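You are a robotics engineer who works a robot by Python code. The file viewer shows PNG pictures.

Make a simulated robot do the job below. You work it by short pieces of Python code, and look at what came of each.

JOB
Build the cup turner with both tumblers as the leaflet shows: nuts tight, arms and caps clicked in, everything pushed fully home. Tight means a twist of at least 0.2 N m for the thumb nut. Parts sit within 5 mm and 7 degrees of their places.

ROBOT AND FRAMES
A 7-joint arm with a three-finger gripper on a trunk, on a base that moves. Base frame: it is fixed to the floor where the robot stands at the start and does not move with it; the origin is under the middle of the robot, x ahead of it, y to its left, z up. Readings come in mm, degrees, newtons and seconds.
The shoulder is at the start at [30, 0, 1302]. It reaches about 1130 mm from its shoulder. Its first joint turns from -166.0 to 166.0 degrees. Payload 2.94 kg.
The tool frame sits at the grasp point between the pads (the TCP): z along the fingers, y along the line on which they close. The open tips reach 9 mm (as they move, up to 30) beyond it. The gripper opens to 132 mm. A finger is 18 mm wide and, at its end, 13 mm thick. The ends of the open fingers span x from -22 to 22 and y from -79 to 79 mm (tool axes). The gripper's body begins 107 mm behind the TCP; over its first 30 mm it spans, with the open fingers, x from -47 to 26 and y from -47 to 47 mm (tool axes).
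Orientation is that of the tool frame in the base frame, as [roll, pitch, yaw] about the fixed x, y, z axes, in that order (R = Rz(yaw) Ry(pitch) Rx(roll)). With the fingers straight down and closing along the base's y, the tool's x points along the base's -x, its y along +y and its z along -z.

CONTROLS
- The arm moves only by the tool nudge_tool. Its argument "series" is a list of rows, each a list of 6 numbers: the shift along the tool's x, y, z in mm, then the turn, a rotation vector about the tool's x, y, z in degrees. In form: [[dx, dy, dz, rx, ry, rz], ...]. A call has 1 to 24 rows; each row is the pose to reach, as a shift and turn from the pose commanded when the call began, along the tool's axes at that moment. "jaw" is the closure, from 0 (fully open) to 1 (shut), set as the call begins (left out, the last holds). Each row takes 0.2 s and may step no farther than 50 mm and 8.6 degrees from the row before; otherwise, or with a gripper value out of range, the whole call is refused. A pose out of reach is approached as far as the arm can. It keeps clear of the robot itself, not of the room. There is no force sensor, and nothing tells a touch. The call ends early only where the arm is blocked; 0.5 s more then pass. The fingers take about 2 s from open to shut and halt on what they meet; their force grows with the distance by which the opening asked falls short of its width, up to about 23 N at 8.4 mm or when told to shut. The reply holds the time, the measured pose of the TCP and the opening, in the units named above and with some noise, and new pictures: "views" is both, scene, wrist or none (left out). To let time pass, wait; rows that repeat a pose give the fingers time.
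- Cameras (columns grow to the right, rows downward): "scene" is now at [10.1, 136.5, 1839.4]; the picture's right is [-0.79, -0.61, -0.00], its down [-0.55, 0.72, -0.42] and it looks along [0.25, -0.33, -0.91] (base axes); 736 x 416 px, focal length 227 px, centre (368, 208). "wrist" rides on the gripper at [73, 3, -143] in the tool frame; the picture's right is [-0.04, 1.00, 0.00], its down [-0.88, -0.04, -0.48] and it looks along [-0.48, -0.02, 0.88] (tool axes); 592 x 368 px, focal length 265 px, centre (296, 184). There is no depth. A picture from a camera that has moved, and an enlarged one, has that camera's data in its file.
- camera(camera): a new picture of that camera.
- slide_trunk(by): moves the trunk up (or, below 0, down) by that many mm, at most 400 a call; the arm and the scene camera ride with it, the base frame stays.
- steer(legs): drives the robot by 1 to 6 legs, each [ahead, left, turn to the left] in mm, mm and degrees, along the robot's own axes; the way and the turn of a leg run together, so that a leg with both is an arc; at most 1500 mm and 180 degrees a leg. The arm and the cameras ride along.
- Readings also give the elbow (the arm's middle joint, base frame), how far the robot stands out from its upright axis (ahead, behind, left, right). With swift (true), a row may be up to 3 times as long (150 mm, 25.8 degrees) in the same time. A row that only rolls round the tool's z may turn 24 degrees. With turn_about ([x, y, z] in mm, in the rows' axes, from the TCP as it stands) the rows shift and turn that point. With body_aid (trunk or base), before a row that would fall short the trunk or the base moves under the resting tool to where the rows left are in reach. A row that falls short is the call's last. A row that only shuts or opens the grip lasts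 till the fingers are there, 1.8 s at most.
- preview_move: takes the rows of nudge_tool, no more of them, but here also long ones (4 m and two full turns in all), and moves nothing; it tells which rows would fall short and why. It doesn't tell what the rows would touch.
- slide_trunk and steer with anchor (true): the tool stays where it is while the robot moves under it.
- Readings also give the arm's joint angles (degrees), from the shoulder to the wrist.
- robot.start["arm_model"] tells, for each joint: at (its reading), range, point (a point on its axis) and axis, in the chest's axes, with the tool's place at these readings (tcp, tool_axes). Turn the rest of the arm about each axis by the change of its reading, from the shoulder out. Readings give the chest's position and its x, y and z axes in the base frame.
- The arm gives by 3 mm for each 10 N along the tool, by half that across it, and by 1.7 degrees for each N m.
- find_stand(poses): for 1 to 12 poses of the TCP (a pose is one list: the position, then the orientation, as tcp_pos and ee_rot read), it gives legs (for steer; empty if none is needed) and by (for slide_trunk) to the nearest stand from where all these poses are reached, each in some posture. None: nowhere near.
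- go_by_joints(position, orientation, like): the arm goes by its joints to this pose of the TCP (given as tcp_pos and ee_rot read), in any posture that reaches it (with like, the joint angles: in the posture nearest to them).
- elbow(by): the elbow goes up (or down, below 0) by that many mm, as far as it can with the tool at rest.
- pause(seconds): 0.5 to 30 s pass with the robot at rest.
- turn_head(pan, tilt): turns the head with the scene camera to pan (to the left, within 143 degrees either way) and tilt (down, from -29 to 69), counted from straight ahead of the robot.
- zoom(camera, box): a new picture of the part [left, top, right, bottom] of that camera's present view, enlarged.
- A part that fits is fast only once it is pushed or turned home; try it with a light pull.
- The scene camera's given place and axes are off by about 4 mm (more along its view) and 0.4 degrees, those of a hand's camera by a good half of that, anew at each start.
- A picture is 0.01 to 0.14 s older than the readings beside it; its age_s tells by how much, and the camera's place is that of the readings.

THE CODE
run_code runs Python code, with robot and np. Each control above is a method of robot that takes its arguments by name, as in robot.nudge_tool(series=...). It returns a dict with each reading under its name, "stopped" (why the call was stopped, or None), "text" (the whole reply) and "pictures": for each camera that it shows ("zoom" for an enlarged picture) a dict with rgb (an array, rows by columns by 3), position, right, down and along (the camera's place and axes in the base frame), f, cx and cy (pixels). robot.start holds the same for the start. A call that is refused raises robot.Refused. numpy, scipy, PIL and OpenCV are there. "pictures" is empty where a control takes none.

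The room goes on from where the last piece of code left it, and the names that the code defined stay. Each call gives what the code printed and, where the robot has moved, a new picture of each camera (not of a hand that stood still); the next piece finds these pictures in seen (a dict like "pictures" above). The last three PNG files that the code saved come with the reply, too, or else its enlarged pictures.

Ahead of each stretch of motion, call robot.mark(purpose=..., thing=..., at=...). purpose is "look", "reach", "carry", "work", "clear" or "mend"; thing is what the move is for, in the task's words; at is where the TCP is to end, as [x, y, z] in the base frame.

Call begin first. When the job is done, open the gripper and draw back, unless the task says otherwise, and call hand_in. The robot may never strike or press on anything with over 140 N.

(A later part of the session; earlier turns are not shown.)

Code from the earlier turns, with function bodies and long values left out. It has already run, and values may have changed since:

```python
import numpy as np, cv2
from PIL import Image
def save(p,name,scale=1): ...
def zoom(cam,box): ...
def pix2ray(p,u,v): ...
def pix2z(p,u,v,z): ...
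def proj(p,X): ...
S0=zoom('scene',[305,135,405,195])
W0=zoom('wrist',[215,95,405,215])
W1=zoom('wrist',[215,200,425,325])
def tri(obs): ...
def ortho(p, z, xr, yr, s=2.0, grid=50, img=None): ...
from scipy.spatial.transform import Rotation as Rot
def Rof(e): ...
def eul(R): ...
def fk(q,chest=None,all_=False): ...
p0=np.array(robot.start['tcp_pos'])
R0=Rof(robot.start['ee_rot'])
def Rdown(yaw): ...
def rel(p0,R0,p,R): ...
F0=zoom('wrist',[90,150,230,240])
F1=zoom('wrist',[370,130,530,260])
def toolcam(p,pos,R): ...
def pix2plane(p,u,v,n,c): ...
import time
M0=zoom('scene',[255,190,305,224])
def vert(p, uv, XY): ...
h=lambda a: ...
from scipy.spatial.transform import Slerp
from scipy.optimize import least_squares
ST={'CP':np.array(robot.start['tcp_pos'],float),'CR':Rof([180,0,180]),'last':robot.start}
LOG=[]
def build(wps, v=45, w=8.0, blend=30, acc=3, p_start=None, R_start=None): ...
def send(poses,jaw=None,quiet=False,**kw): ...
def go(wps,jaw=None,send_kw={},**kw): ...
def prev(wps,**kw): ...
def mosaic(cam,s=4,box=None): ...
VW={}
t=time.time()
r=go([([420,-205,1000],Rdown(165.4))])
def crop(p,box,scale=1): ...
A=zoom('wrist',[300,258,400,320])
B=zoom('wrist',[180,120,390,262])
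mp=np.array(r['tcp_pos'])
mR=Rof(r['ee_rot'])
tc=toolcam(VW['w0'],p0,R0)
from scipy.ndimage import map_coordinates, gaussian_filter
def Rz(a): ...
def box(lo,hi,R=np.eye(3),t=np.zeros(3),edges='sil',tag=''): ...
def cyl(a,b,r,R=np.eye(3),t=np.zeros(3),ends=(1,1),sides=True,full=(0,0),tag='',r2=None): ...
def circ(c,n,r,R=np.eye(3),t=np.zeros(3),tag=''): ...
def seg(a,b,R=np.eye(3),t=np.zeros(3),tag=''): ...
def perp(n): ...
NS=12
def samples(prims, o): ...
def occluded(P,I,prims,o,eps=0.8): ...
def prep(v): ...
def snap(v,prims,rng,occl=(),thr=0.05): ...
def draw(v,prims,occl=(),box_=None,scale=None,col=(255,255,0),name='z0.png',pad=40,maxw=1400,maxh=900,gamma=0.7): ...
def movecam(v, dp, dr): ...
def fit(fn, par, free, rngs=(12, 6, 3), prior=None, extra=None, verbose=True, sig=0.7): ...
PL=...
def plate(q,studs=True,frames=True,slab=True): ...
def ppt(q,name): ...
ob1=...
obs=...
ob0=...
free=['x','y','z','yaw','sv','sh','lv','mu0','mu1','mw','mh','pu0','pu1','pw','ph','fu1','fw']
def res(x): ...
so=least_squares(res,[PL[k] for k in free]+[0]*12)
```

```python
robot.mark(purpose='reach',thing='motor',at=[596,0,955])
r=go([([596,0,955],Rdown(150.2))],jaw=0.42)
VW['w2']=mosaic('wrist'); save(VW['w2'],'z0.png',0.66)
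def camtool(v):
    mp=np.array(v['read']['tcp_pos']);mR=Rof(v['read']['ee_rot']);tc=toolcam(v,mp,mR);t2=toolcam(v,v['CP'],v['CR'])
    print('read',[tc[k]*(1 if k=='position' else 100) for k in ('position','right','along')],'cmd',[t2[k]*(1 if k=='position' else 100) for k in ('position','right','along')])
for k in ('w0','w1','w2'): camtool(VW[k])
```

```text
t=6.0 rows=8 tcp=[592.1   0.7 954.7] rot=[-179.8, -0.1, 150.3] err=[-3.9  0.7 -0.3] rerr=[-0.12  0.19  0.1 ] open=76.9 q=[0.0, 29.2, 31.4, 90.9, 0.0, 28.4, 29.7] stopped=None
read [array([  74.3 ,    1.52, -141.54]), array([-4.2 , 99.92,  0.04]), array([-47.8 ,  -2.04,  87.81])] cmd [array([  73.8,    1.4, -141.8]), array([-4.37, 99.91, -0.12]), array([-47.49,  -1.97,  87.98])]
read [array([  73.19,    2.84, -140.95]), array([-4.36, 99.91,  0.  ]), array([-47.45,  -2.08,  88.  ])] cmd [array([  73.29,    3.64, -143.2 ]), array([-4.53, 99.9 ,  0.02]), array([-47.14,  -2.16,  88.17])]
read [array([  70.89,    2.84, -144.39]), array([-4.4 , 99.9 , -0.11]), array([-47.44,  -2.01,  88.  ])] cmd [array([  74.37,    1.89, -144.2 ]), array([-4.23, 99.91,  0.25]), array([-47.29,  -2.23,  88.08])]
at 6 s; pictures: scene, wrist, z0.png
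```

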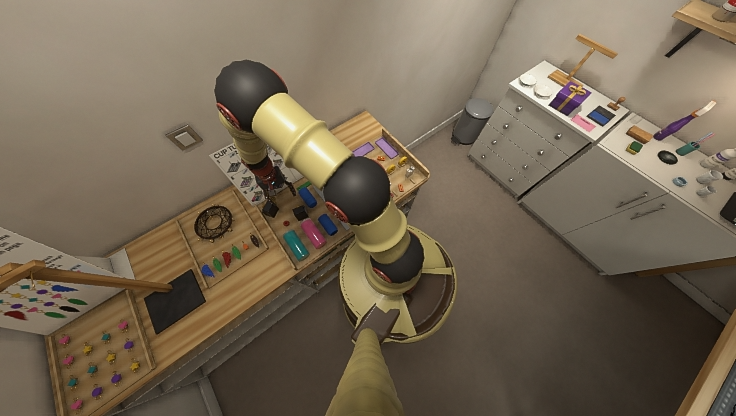

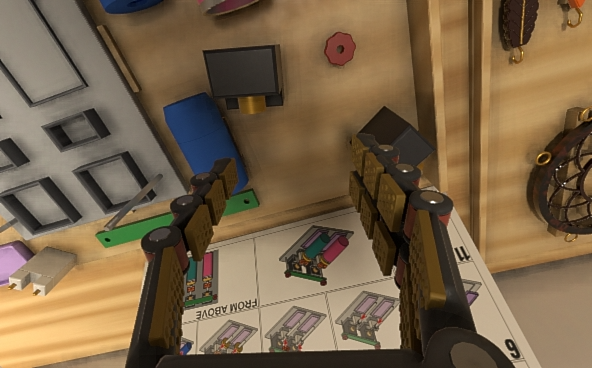

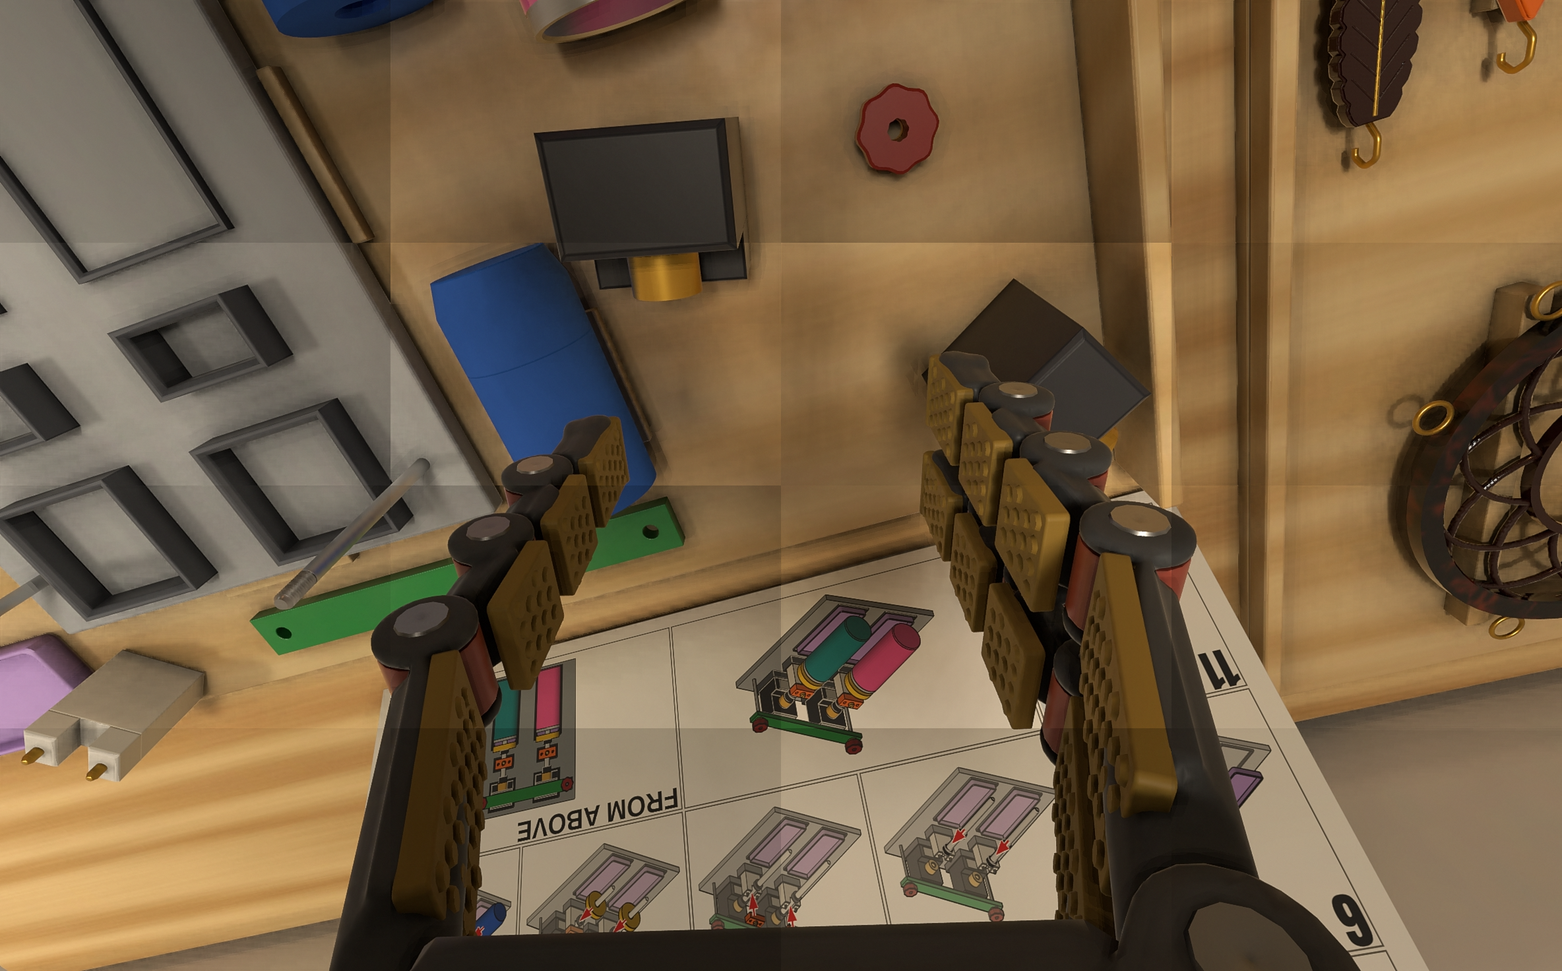

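```python
VW['s2']=mosaic('scene',4,[200,100,440,285])
a=crop(VW['s1'],[160,280,560,600],1.8)['rgb'];b=crop(VW['s2'],[160,280,560,600],1.8)['rgb']
Image.fromarray(np.hstack([a,b])).save('z0.png')
Image.fromarray(ortho(VW['w2'],811,(450,760),(-320,200),2.5)).save('z1.png')
print(r['text'])
```

```text
time: 6.0
tcp_pos: [592.1, 0.7, 954.7]
ee_rot: [-179.8, -0.1, 150.3]
opening: 76.9
joint angles: [0.0, 29.2, 31.4, 90.9, 0.0, 28.4, 29.7]
elbow: [355.4, -0.2, 1571.4]
joints allow a turn about the tool's z of: [140.0, -200.0]
trunk travel left (down, up): [-366.0, 174.0]
robot x, y, heading: [1.7, 0.0, -0.2]
stands out: [646.0, 270.0, 270.0, 270.0]
chest position: [6.1, 1.2, 1300.5]
chest axes: [[1.0, 0.0, -0.0052], [0.0, 1.0, -0.0009], [0.0052, 0.0009, 1.0]]
head pan, tilt: [-52.4, 65.2]
at 6 s; pictures: z0.png, z1.png
```

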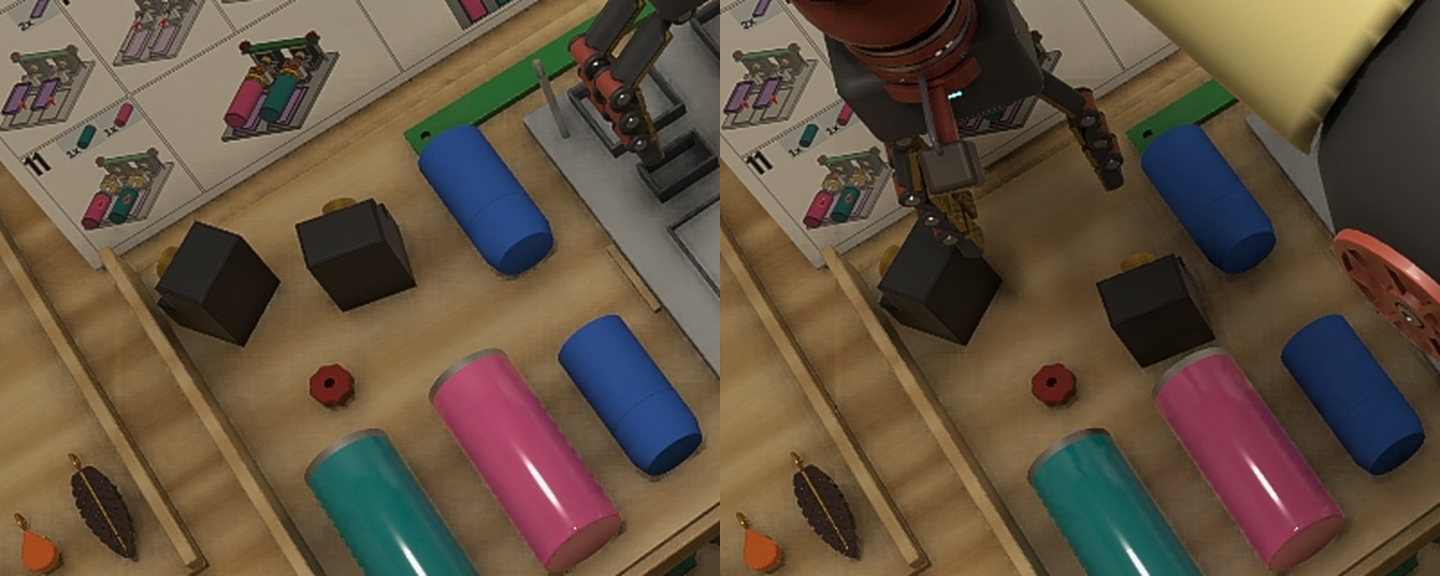

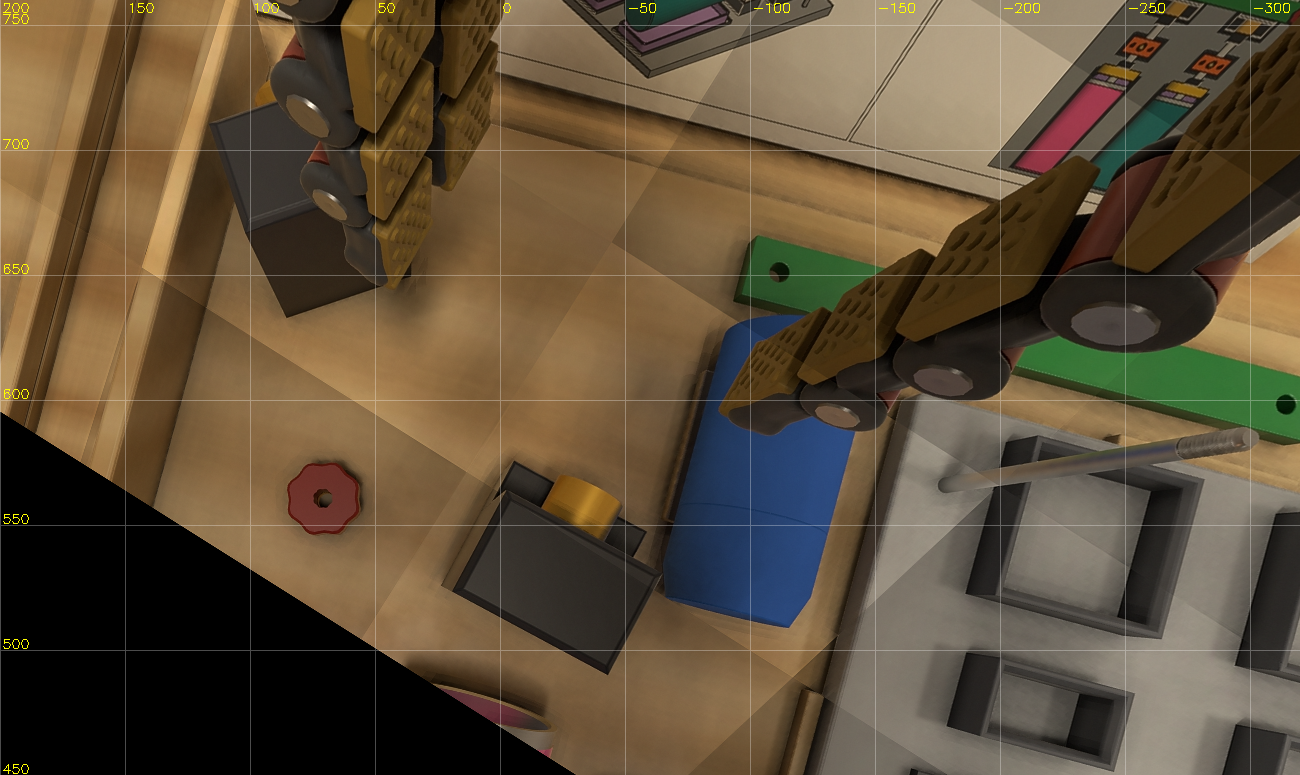

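```python
CAL={'w'+k:0. for k in ('x','y','z','a','b','c')}; CAL.update({'s'+k:0. for k in ('x','y','z','a','b','c')})
K6=('x','y','z','a','b','c')
def cal(v,q,name=None):
    c=v['cam'][0]; d=np.array([q[c+k] for k in K6])
    if name is not None and name+'x' in q: d=d+np.array([q[name+k] for k in K6])
    return movecam(v,d[:3],d[3:])
def tipz(op): return float(np.interp(op,[0,40,77,132],[27,30,26,9]))
def fingers(v,fat=3):
    p,R=v['CP'],v['CR'];op=v['read']['opening'];h_=op/2;z=tipz(op)
    L=[box([-12-fat,-h_-21-fat,z-88],[12+fat,-h_+fat,z+fat],R,p,'none'),box([-25-fat,h_-fat,z-88],[25+fat,h_+21+fat,z+fat],R,p,'none'),
       box([-15,-h_-26,-140],[15,-min(h_,25),z-80],R,p,'none'),box([-28,min(h_,25),-140],[28,h_+26,z-80],R,p,'none'),box([-47,-47,-140],[28,47,-105],R,p,'none')]
    return L
def motor(q,n):
    R=Rz(q[n+'yaw']);t=np.array([q[n+'x'],q[n+'y'],q[n+'z']])  # origin under the body centre, +x towards the socket
    return [box([-q['md']/2,-q['mW']/2,0],[q['md']/2,q['mW']/2,q['mH']],R,t),box([q['md']/2,-q['mW']/2,0],[q['mf'],q['mW']/2,q['mfh']],R,t,edges='sil'),cyl([q['md']/2,0,q['ah']],[q['sl'],0,q['ah']],q['sr'],R,t,ends=(0,1))]
Q=dict(PL);Q.update(CAL);Q.update(dict(zip(['w'+k for k in K6]+['s'+k for k in K6],so.x[len(free):])))
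Q.update(md=34,mW=52,mH=72,mf=33,mfh=36,ah=52,sl=33,sr=10,m1x=533,m1y=-8,m1z=811,m1yaw=-29,m2x=653.4,m2y=70.6,m2z=811,m2yaw=19.1)
v=cal(VW['w2'],Q)
print([pix2z(v,a/0.66,b/0.66,883) for a,b in [(534,133),(724,119),(735,247),(561,260)]])
draw(v,plate(Q),fingers(v),name='z0.png')
v=cal(VW['w1'],Q);draw(v,plate(Q),fingers(v),name='z1.png')
v=cal(VW['s2'],Q);draw(v,plate(Q),name='z2.png')
```

```text
[array([500.15, -20.45, 883.  ]), array([524.91,  25.75, 883.  ]), array([554.31,   9.75, 883.  ]), array([530.06, -36.17, 883.  ])]
at 6 s; pictures: z0.png, z1.png, z2.png
```

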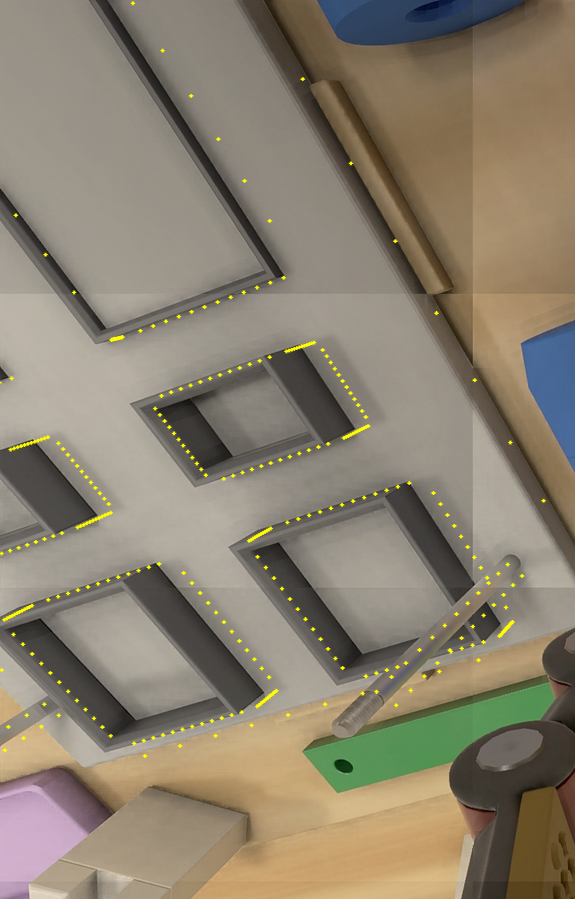

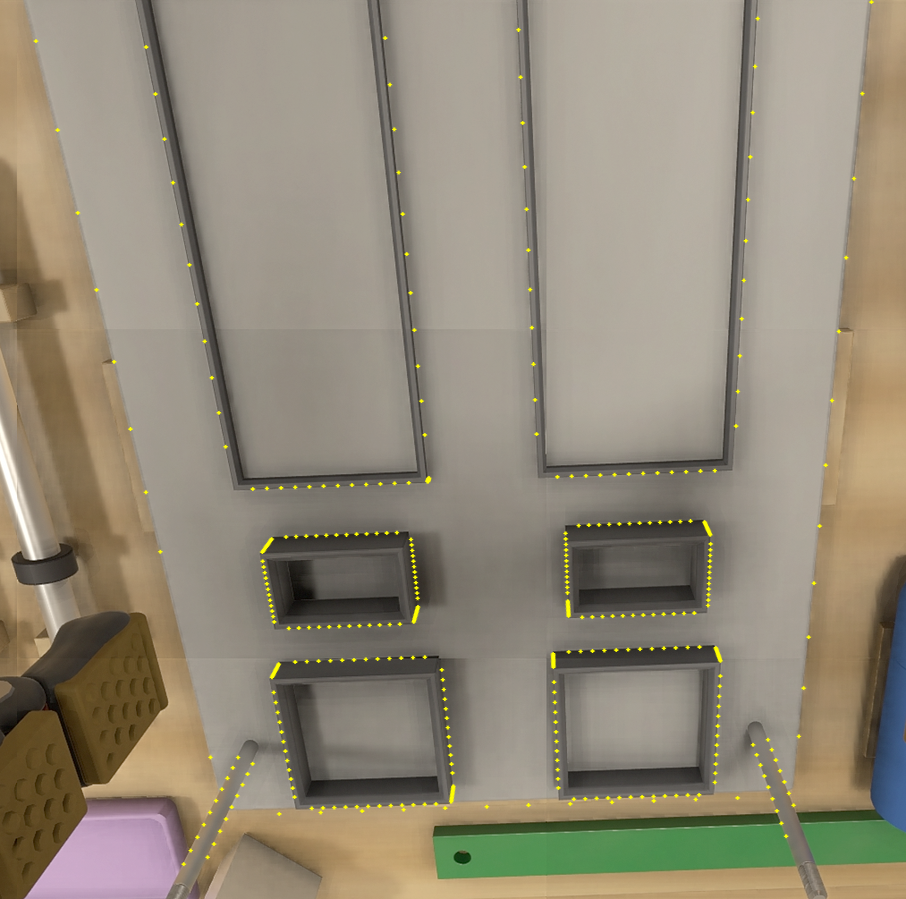

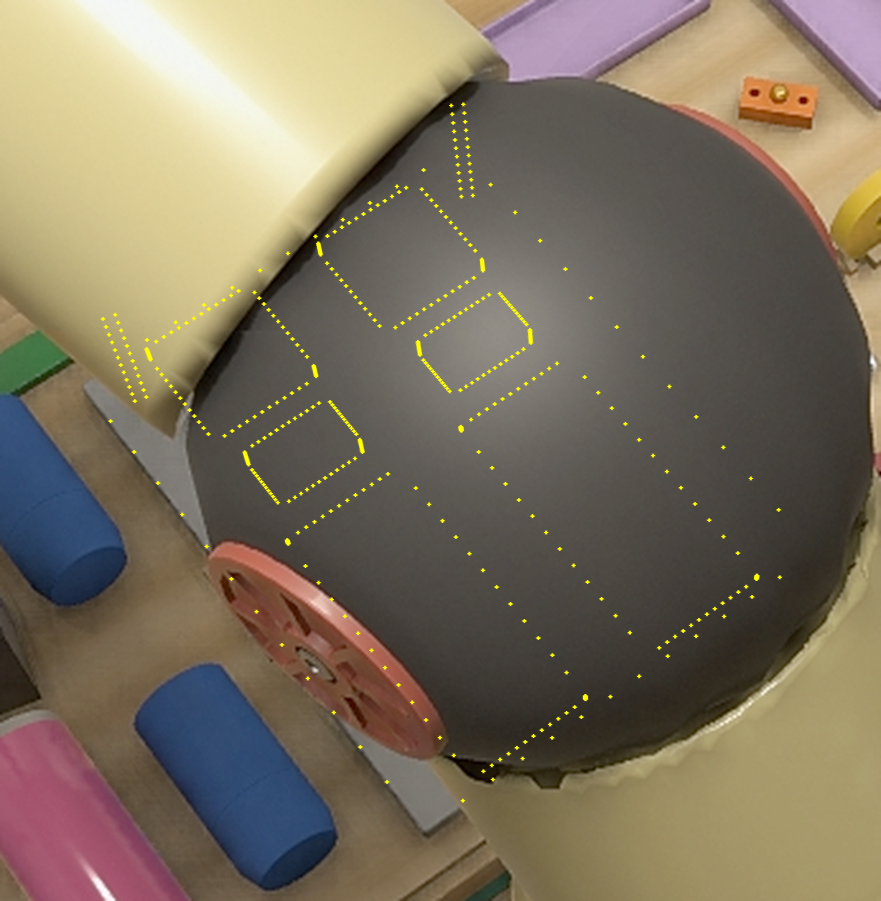

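```python
ob2={'Lmfrt':(190,451),'Lmflb':(337,399),'Lmbrt':(277,567),'Lmblb':(414,521),'Lpfrt':(108,334),'Lpbrt':(161,401),'Lpflb':(247,285),'Lpblb':(293,355),'Rmbrt':(86,623),'Rmflb':(130,465),'Rmblb':(218,577),'Lsb':(422,467),'Lst':(284,601),'Lfbrt':(80,282)}
for v_,c in ((B,'wrist'),(W1,'wrist'),(S0,'scene'),(M0,'scene'),(W0,'wrist')): v_['cam']=c
LM={'barR':[598,-298,818],'nut':[560,72,826],'pin1':[594,-376,873],'pin2':[572,-391,873],'cap':[428,-515,826],'barL':[648,-104,818]}
OBS=[('w1',B,2.5,dict(ob1,barR=(659,774))),('w0',W1,2.4,dict(ob0,barR=(1184,645),pin1=(981,798),pin2=(936,752),cap=(491,277))),('s0',S0,2,dict(obs,barR=(403,471),pin1=(524,256),pin2=(595,260),cap=(1089,314))),
('w2',VW['w2'],0.66,dict(ob2,barR=(283,633),barL=(650,532),nut=(897,129),pin1=(92,775),pin2=(28,759))),('w1',VW['w1'],0.66,dict(nut=(1410,407),pin1=(572,728),pin2=(527,706),cap=(207,493),barL=(1060,620))),('s0',M0,2,dict(nut=(866,817)))]
for n,X in LM.items(): Q.update({n+k:x for k,x in zip('XYZ',X)})
def pt(q,n): return np.array([q[n+k] for k in 'XYZ']) if n in LM else ppt(q,n)
def BA(sp,sr):
    for n in ('w0','w1','w2'): Q.update({n+k:0. for k in K6})
    fr=free+[c+k for c in ('w','s','w0','w1','w2') for k in K6]+[n+k for n in LM for k in 'XYZ']
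    def res(x,split=False):
        q=dict(Q);q.update(zip(fr,x));out=[]
        for name,v,sc,ob in OBS:
            v=cal(v,q,name);e=np.array([proj(v,pt(q,n))*sc-uv for n,uv in ob.items()])
            if split: print(name,np.sqrt((e**2).mean()))
            out+=list(e.ravel()/1.2)
        pr=[q['w'+k]/s for k,s in zip(K6,[2,2,3,.25,.25,.25])]+[q['s'+k]/s for k,s in zip(K6,[4,4,6,.4,.4,.4])]+[q[n+k]/s for n in ('w0','w1','w2') for k,s in zip(K6,[sp]*3+[sr]*3)]
        return np.r_[out,pr]
    so=least_squares(res,[Q[k] for k in fr]);q=dict(Q);q.update(zip(fr,so.x));res(so.x,True);print(so.cost)
    print({k:round(float(q[k]),2) for k in free})
    for c in ('w','s','w0','w1','w2'): print(c,np.array([q[c+k] for k in K6]))
    return q
q=BA(0.01,0.001);q=BA(1,0.15)
```

```text
w1 1.7929662365071595
w0 2.416953484356428
s0 1.2943394152417922
w2 2.2244964178394913
w1 1.1954117733243534
s0 0.5360065440596345
278.7678620350809
{'x': 532.04, 'y': -264.83, 'z': 829.5, 'yaw': -14.23, 'sv': 99.37, 'sh': 96.17, 'lv': 51.53, 'mu0': -37.36, 'mu1': 21.29, 'mw': 30.4, 'mh': 12.83, 'pu0': -87.08, 'pu1': -58.82, 'pw': 24.28, 'ph': 15.55, 'fu1': -106.36, 'fw': 32.78}
w [-13.94  -2.49  -4.39   0.37   1.1   -0.48]
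s [ 4.04 -5.99  6.18  0.1   0.19 -0.54]
w0 [ 0. -0. -0.  0.  0. -0.]
w1 [-0.01  0.01 -0.   -0.   -0.   -0.  ]
w2 [ 0. -0.  0.  0.  0.  0.]
w1 1.5521436798935428
w0 1.80403206076005
s0 1.3078981104119667
w2 1.348110719439526
w1 0.621391752378214
s0 0.45089136960247583
152.88949025575084
{'x': 537.4, 'y': -258.32, 'z': 824.47, 'yaw': -14.72, 'sv': 100.2, 'sh': 96.73, 'lv': 51.98, 'mu0': -37.71, 'mu1': 21.31, 'mw': 30.63, 'mh': 12.79, 'pu0': -87.8, 'pu1': -59.4, 'pw': 24.45, 'ph': 15.83, 'fu1': -107.24, 'fw': 33.0}
w [ 0.1  -1.42 -0.51  0.51  0.37 -0.06]
s [-3.2  -3.32 -1.3  -0.09  0.17 -0.19]
w0 [ 0.71 -0.19  0.19 -0.01  0.04  0.11]
w1 [-1.68  0.08 -0.8  -0.01  0.04 -0.02]
w2 [ 1.   -0.24  0.55  0.2   0.05 -0.11]
at 6 s; pictures: none, as the robot has not moved
```

```python
Q=q
al=np.array([-0.4756,-0.0204,0.8794]);al/=np.linalg.norm(al);ri=np.array([-0.0432,0.999,0]);ri-=al*(ri@al);ri/=np.linalg.norm(ri)
HE=(np.array([73,3,-143.]),np.stack([ri,np.cross(al,ri),al],1))
def nominal(v):
    q=dict(v);prep(v);q['_g']=v['_g'];q['position']=v['CP']+v['CR']@HE[0];q['right'],q['down'],q['along']=(v['CR']@HE[1]).T;return q
def camdiff(a,b):
    Ca=np.stack([a['right'],a['down'],a['along']],1);Cb=np.stack([b['right'],b['down'],b['along']],1)
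    return np.r_[Ca.T@(b['position']-a['position']),np.degrees(Rot.from_matrix(Ca.T@Cb).as_rotvec())]
def wview(n,q):
    d=np.array([q['w'+k]+q.get(n+k,0) for k in K6]);return movecam(nominal(VW[n]),d[:3],d[3:])
D={n:camdiff(nominal(VW[n]),cal(VW[n],Q,n)) for n in ('w0','w1','w2')};print(D)
m=np.mean(list(D.values()),0)
Q.update({'w'+k:x for k,x in zip(K6,m)})
for n in D: Q.update({n+k:x for k,x in zip(K6,D[n]-m)})
Q.update(bu1=31,fu0=-265,bu0=-271,bw=117,fh=4)
def fn(q):
    L=[]
    for n in ('w0','w1','w2'):
        v=wview(n,q);L.append((v,plate(q),fingers(v)))
    v=cal(VW['s0'],q);L.append((v,plate(q),[]))
    return L
dims=['sv','lv','mu0','mu1','mw','mh','pu0','pu1','pw','ph','fu0','fu1','fw','fh','bu0','bu1','bw']
pri={'w'+k:(0,s) for k,s in zip(K6,[2,2,3,.25,.25,.25])};pri.update({'s'+k:(0,s) for k,s in zip(K6,[4,4,6,.4,.4,.4])})
pri.update({n+k:(0,s) for n in D for k,s in zip(K6,[.7]*3+[.15]*3)});pri.update({k:3. for k in dims})
t=time.time();q=fit(fn,Q,['x','y','z','yaw']+list(pri),rngs=(8,4,3),prior=pri);print(time.time()-t)
for i,j in enumerate((0,2,3)):
    v,pr,oc=fn(q)[j];draw(v,pr,oc,name=f'z{i}.png')
```

```text
{'w0': array([-0.82, -2.82,  0.39,  0.55,  0.45,  0.1 ]), 'w1': array([-0.94, -1.52, -1.64,  0.78,  0.33,  0.02]), 'w2': array([-0.07, -2.26, -1.64,  0.88,  0.31, -0.29])}
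n,med: [(5, 0.03), (430, 0.16), (314, 0.11), (527, 0.19)]
x=539.04(1.76), y=-258.66(1.68), z=823.87(2.65), yaw=-14.79(0.13), wx=0.59(1.71), wy=-2.31(1.80), wz=-0.05(2.55), wa=0.38(0.09), wb=0.17(0.10), wc=-0.00(0.13), sx=-2.17(2.81), sy=-7.00(2.74), sz=-3.54(3.54), sa=-0.21(0.13), sb=0.07(0.13), sc=-0.04(0.13), w0x=0.06(0.67), w0y=-0.10(0.67), w0z=-0.04(0.69), w0a=0.06(0.12), w0b=0.02(0.12), w0c=0.01(0.12), w1x=-0.30(0.56), w1y=0.04(0.55), w1z=-0.26(0.54), w1a=0.04(0.09), w1b=0.00(0.09), w1c=0.13(0.09), w2x=0.31(0.63), w2y=-0.22(0.61), w2z=0.30(0.55), w2a=0.04(0.10), w2b=0.04(0.10), w2c=-0.14(0.09), sv=100.35(0.25), lv=52.17(0.13), mu0=-37.56(0.11), mu1=21.55(0.08), mw=30.56(0.08), mh=13.92(0.08), pu0=-87.62(0.23), pu1=-58.79(0.16), pw=24.42(0.07), ph=15.97(0.09), fu0=-262.58(0.68), fu1=-106.31(0.28), fw=33.14(0.09), fh=3.89(0.13), bu0=-268.60(0.71), bu1=31.28(0.13), bw=117.63(0.30)
27.27586603164673
at 6 s; pictures: z0.png, z1.png, z2.png
```

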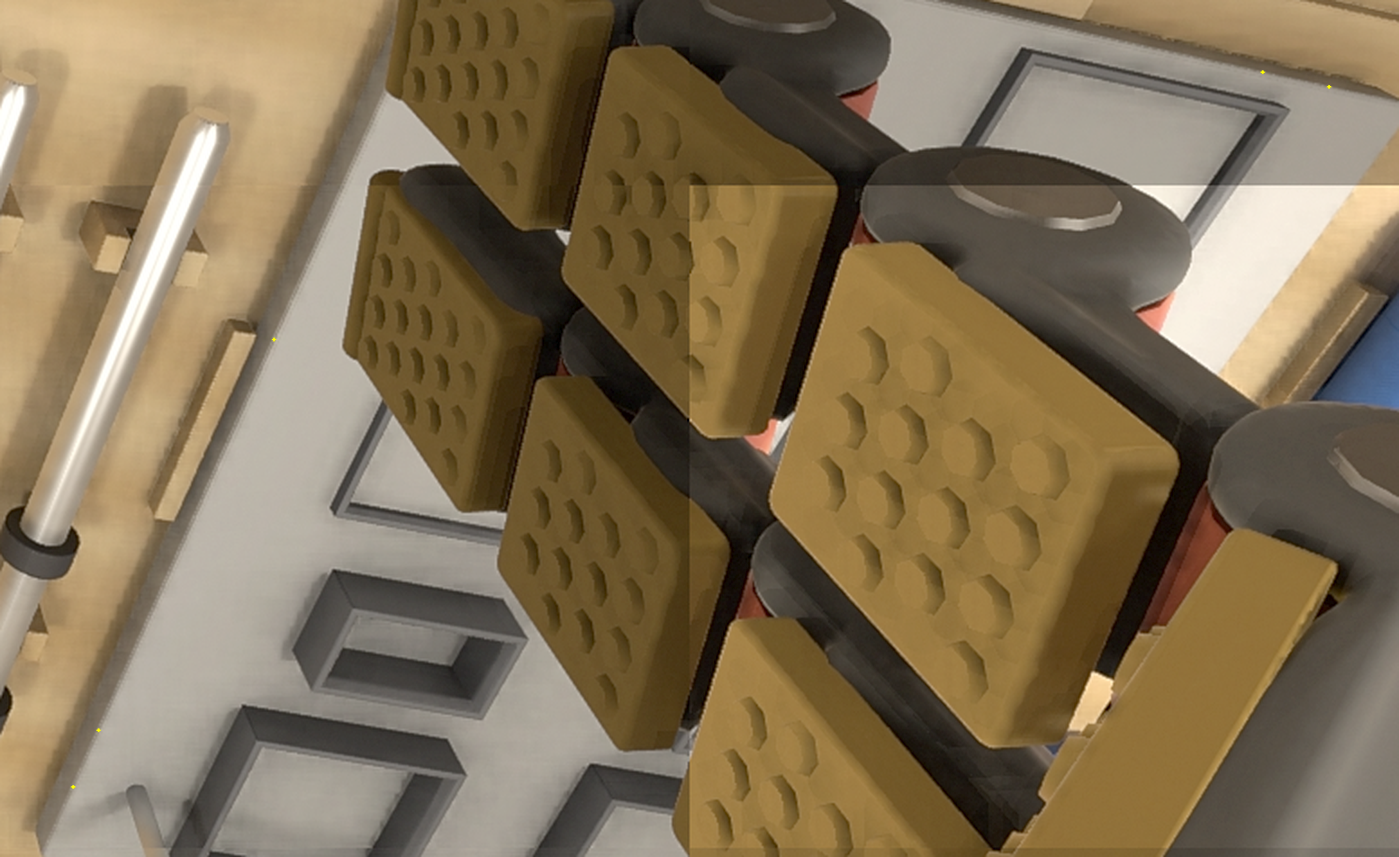

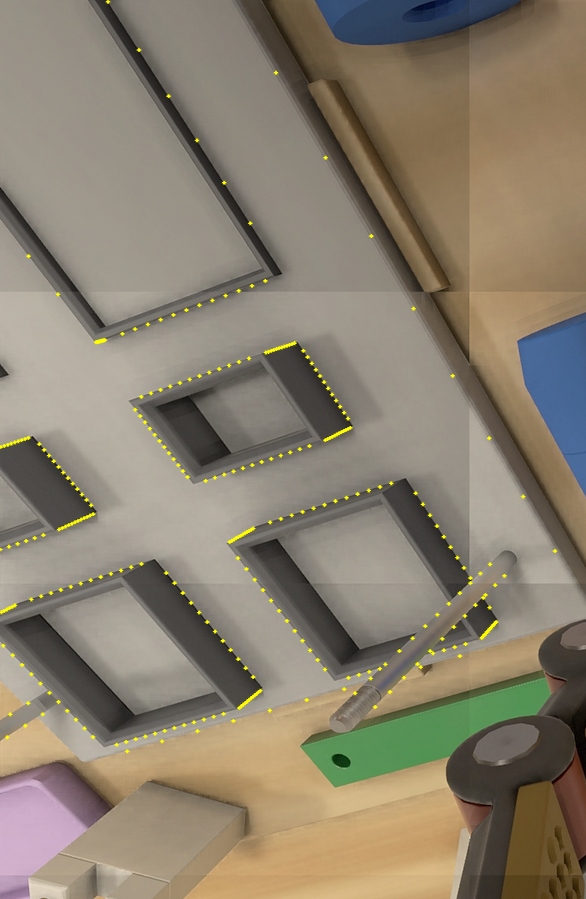

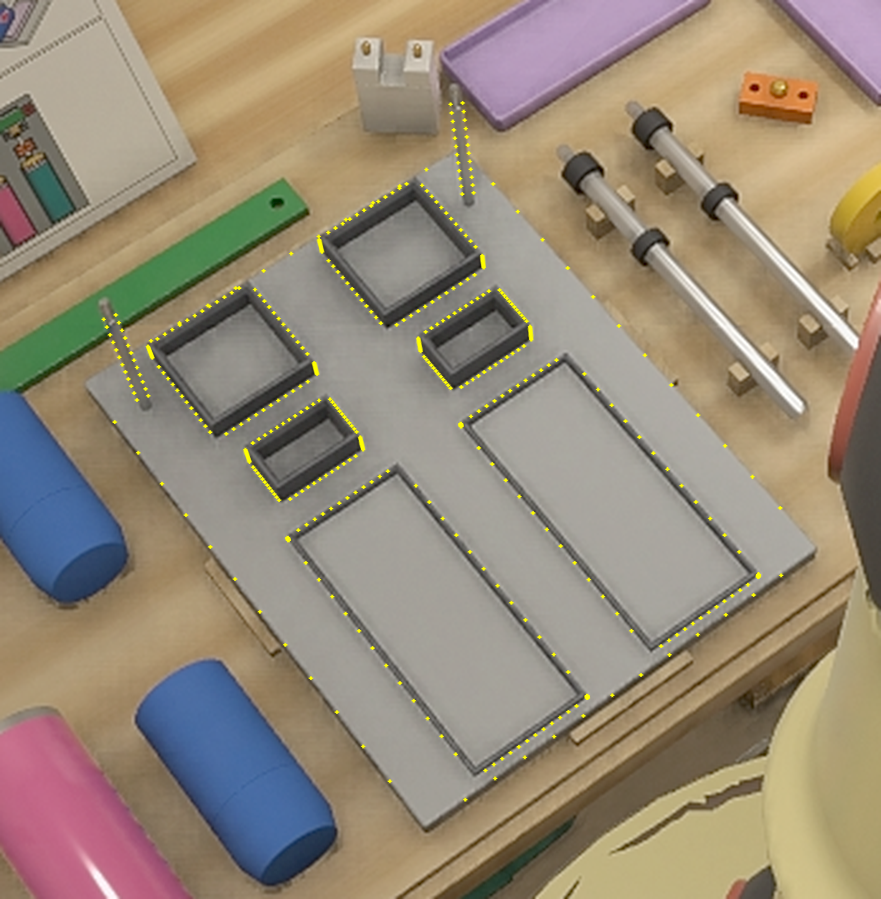

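```python
Q=q;Q.update(sv=100,lv=52,mu0=-37.45,mu1=21.45,mw=30.45,mh=14,pu0=-87.35,pu1=-58.6,pw=24.35,ph=16,fu0=-262,fu1=-106,fw=33,fh=4,bu0=-268,bu1=31.2,bw=117.2)
def tview(n,q):
    v=dict(VW[n]);prep(VW[n]);v['_g']=VW[n]['_g'];v['position']=HE[0];v['right'],v['down'],v['along']=HE[1].T
    return movecam(v,[q['w'+k] for k in 'xyz'],[q['w'+k] for k in 'abc'])
for n,hh in (('w0',66),('w2',38.4)):
    v=tview(n,Q)
    if n=='w2':
        a=crop(v,[720,600,1000,1070],2);b=crop(v,[1360,500,1660,970],2);Image.fromarray(np.hstack([(255*(a['rgb']/255)**.7).astype(np.uint8),(255*(b['rgb']/255)**.7).astype(np.uint8)])).save('z0.png')
for f_,L,y in ((F0,[(788,176),(840,383),(700,565),(635,340)],-66),(F1,[(345,73),(320,228),(307,298),(286,433),(380,560),(425,338)],66)):
    v=dict(f_);t_=tview('w0',Q)
    for k in ('position','right','down','along'): v[k]=t_[k]
    for uv in L: print(pix2plane(v,uv[0]/2,uv[1]/2,[0,1,0],y))
print(t_['position'])
```

```text
[  9.6  -66.     2.32]
[ -7.81 -66.     1.84]
[ -6.5  -66.   -23.88]
[ 10.3  -66.   -23.22]
[21.03 66.    5.05]
[ 3.48 66.    5.06]
[-5.32 66.    5.51]
[-23.01  66.     5.32]
[-20.59  66.   -21.7 ]
[  4.79  66.   -21.59]
[  75.03    3.68 -141.94]
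at 6 s; pictures: z0.png
```

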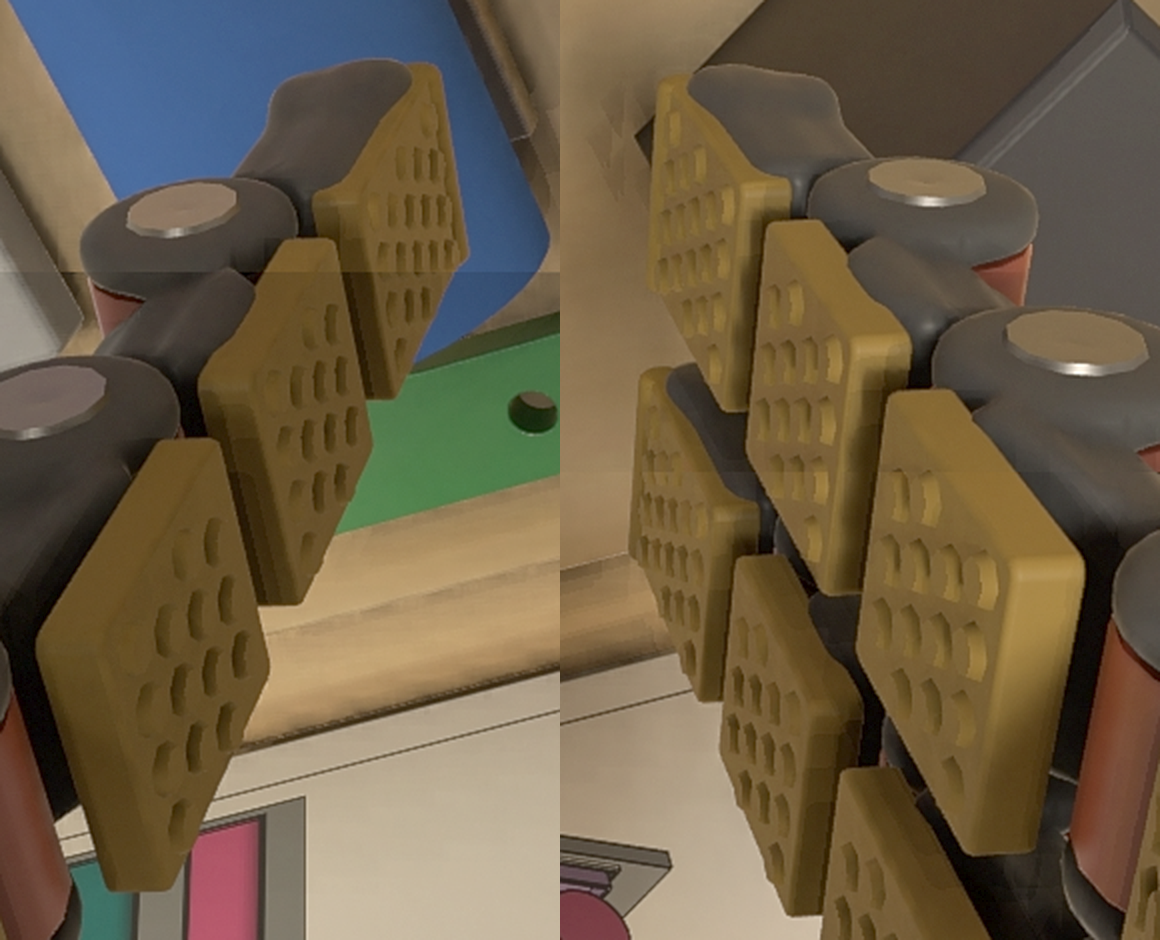

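```python
FO=[(F0,2,-1,'w0',[((788,176),8.7),((840,383),-8.7)]),(F1,2,1,'w0',[((345,73),21.7),((320,228),4.3),((307,298),-4.3),((286,433),-21.7)]),
(a,1,-1,'w2',[((438,64),8.7),((469,257),-8.7)]),(b,1,1,'w2',[((100,76),21.7),((86,286),4.3),((82,369),-4.3),((69,550),-21.7)])]
def fres(q):
    out=[];t_=tview('w0',q)
    for f_,sc,sg,n,L in FO:
        v=dict(f_)
        for k in ('position','right','down','along'): v[k]=t_[k]
        for uv,x in L:
            X=np.array([x,sg*q['h'+n],q['tz'+n]]);out+=list((proj(v,X)-np.array(uv)/sc)/v['f']*170/0.35)
    return np.array(out)
Q.update(hw0=66,hw2=38.3,tzw0=5,tzw2=24)
fr=['wx','wy','wz','wc','hw0','hw2','tzw0','tzw2']
so=least_squares(lambda x:np.r_[fres({**Q,**dict(zip(fr,x))}),(x[2]-0)/3,(x[3]-Q['wc'])/0.15,(x[4]-66)/0.5],[Q[k] for k in fr]);q={**Q,**dict(zip(fr,so.x))};print(dict(zip(fr,so.x.round(2))),so.fun,tview('w0',q)['position'])
def fingers(v,fat=2):
    p,R=v['CP'],v['CR'];op=v['read']['opening'];h_=op/2;z=tipz(op);L=[]
    for x0,sg in ((0,-1),(13,1),(-13,1)):
        ys=sorted([sg*(h_-fat),sg*(h_+19+fat)]);L.append(box([x0-10-fat,ys[0],z-92],[x0+11+fat,ys[1],z+fat],R,p,'none'))
        a_=R@np.array([x0,sg*(h_+11),z-92])+p;b_=R@np.array([x0,sg*38,-125])+p;L.append(cyl(a_,b_,15+fat,ends=(0,0),sides=False))
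    L.append(box([-47,-47,-140],[26,47,-108],R,p,'none'));return L
def tipz(op): return float(np.interp(op,[0,40,77,132],[24,27,23,4]))
Q.update(m1x=527.3,m1y=-5.3,m1yaw=-28,m1z=812,mH=73)
v=wview('w2',Q);draw(v,motor(Q,'m1')+motor(Q,'m2'),fingers(v),name='z0.png')
v=cal(VW['s2'],Q);draw(v,motor(Q,'m1')+motor(Q,'m2'),name='z1.png')
```

```text
{'wx': np.float64(1.34), 'wy': np.float64(-2.13), 'wz': np.float64(0.0), 'wc': np.float64(-0.05), 'hw0': np.float64(65.85), 'hw2': np.float64(38.54), 'tzw0': np.float64(3.12), 'tzw2': np.float64(21.5)} [-0.3   0.64  0.08 -0.42 -0.14 -0.4  -0.21 -0.15  0.27  0.25  0.05 -0.08  0.2   0.78 -0.05 -0.89 -0.18  0.49  0.21 -1.28 -0.18  1.05  0.34  0.    0.   -0.34 -0.3 ] [  74.81    4.42 -141.99]
at 6 s; pictures: z0.png, z1.png
```

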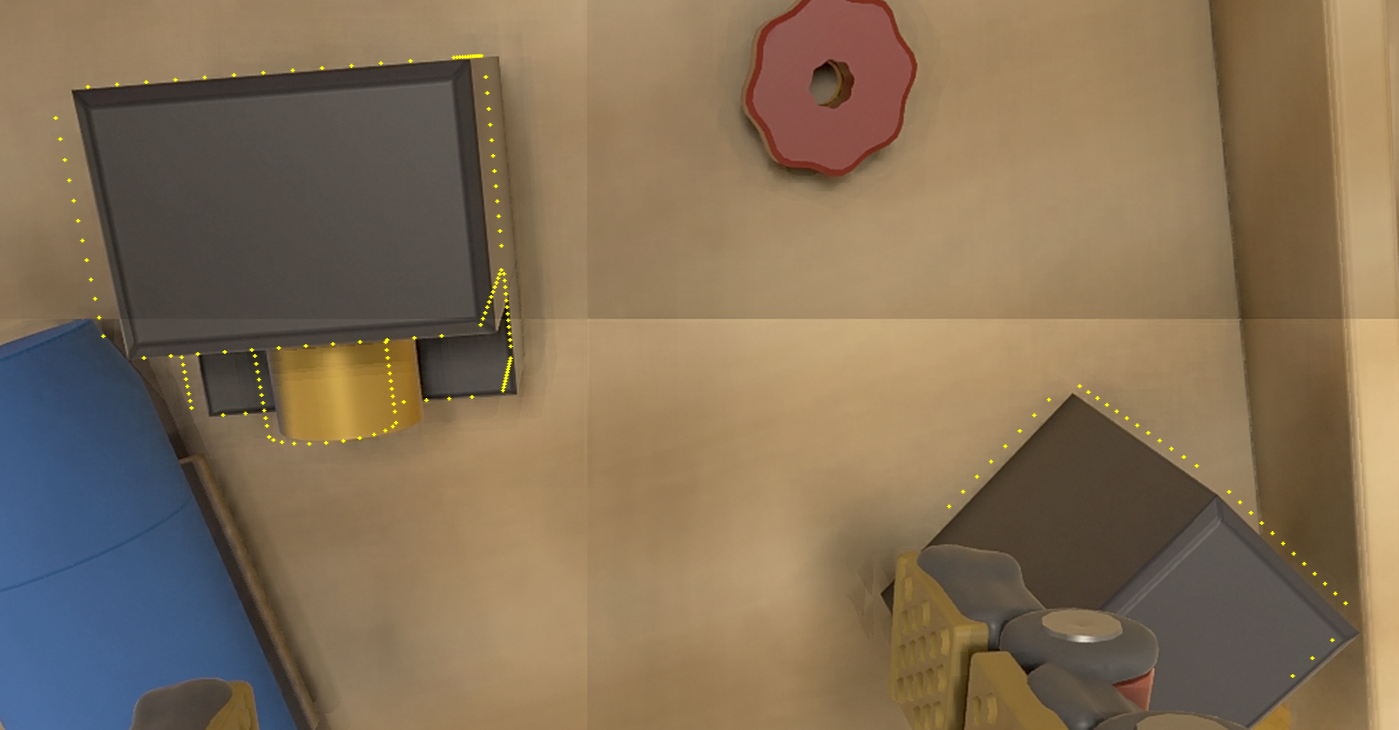

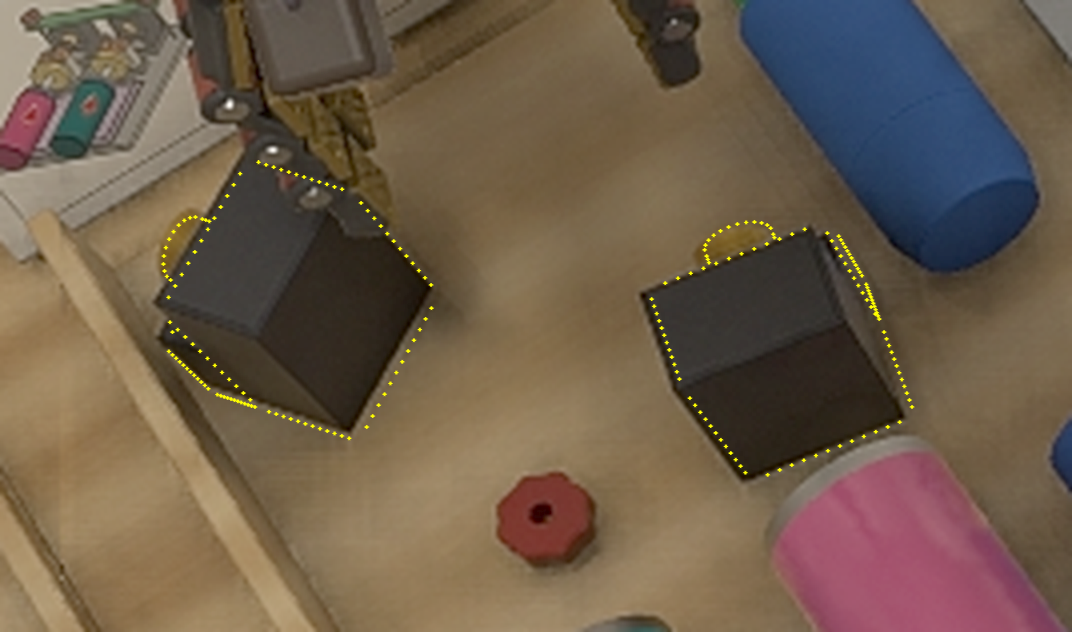

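```python
Q.update({k:q[k] for k in fr});Q.update({'s2'+k:0. for k in K6});Q.update({'s0'+k:0. for k in K6})
Q.update(m1x=528.5,m1y=-3,m2x=655,m2y=72,bt=12,sr=11)
def tipz(op): return float(np.interp(op,[0,40,77,132],[23,25.5,22,4]))
def motor(q,n):
    R=Rz(q[n+'yaw']);t=np.array([q[n+'x'],q[n+'y'],q.get(n+'z',q['z']-q['bt'])])
    return [box([-q['md']/2,-q['mW']/2,0],[q['md']/2,q['mW']/2,q['mH']],R,t),box([-q['md']/2+0.3,-q['mW']/2,0],[q['mf'],q['mW']/2,q['mfh']],R,t,edges='sil'),cyl([q['md']/2,0,q['ah']],[q['sl'],0,q['ah']],q['sr'],R,t,ends=(0,1))]
Q.pop('m1z');Q.pop('m2z')
def fn(q):
    L=[]
    for n in ('w0','w1'):
        v=wview(n,q);L.append((v,plate(q),fingers(v)))
    v=wview('w2',q);L.append((v,plate(q)+motor(q,'m1')+motor(q,'m2'),fingers(v)))
    v=cal(VW['s0'],q,'s0');L.append((v,plate(q)+motor(q,'m2'),[]))
    v=cal(VW['s2'],q,'s2');L.append((v,motor(q,'m1')+motor(q,'m2'),[]))
    return L
pri={'w'+k:(0,s) for k,s in zip(K6,[2,2,3,.25,.25,.25])};pri.update({'s'+k:(0,s) for k,s in zip(K6,[4,4,6,.4,.4,.4])})
pri.update({n+k:(0,s) for n in ('w0','w1','w2') for k,s in zip(K6,[.7]*3+[.15]*3)});pri.update({n+k:(0,s) for n in ('s0','s2') for k,s in zip(K6,[1.3]*3+[.12]*3)})
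pri.update({k:3. for k in ['bt','md','mW','mH','mf','mfh','ah','sl','sr','m1x','m1y','m1yaw','m2x','m2y','m2yaw']});pri.update(hw0=(66,.5),hw2=(38.3,.5))
t=time.time();q=fit(fn,Q,['x','y','z','yaw','tzw0','tzw2']+list(pri),rngs=(14,6,3),prior=pri,extra=fres);print(time.time()-t)
v=wview('w2',q);draw(v,motor(q,'m1')+motor(q,'m2'),fingers(v),name='z0.png')
v=cal(VW['s2'],q,'s2');draw(v,motor(q,'m1')+motor(q,'m2'),name='z1.png')
```

```text
n,med: [(228, 0.17), (442, 0.15), (490, 0.15), (660, 0.16), (268, 0.16)]
x=539.25(0.57), y=-257.43(0.51), z=826.29(2.44), yaw=-14.77(0.08), tzw0=1.86(2.50), tzw2=20.17(2.54), wx=1.14(0.31), wy=-1.64(1.19), wz=-0.94(2.15), wa=0.34(0.08), wb=0.23(0.09), wc=-0.02(0.08), sx=-0.47(1.83), sy=-2.92(2.04), sz=-1.07(2.50), sa=0.04(0.12), sb=-0.07(0.11), sc=-0.11(0.11), w0x=-0.05(0.53), w0y=-0.41(0.56), w0z=0.73(0.48), w0a=-0.01(0.09), w0b=0.05(0.09), w0c=0.07(0.08), w1x=0.10(0.44), w1y=0.36(0.45), w1z=-0.40(0.43), w1a=0.06(0.09), w1b=-0.02(0.08), w1c=0.14(0.07), w2x=-0.02(0.44), w2y=-0.13(0.53), w2z=-0.38(0.46), w2a=0.08(0.08), w2b=0.01(0.08), w2c=-0.12(0.07), s0x=-0.72(1.16), s0y=-0.38(1.16), s0z=0.30(1.16), s0a=-0.03(0.09), s0b=0.02(0.09), s0c=0.04(0.09), s2x=0.68(1.17), s2y=0.07(1.19), s2z=-0.35(1.18), s2a=0.03(0.09), s2b=-0.03(0.09), s2c=-0.05(0.09), bt=12.32(0.55), md=34.11(0.10), mW=51.60(0.12), mH=71.59(0.27), mf=32.88(0.13), mfh=35.17(0.49), ah=46.79(0.33), sl=33.20(0.10), sr=11.60(0.05), m1x=528.83(0.61), m1y=-3.09(0.52), m1yaw=-28.02(0.11), m2x=655.91(0.70), m2y=70.40(0.58), m2yaw=18.65(0.17), hw0=65.78(0.34), hw2=38.47(0.23)
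28.99068593978882
at 6 s; pictures: z0.png, z1.png
```

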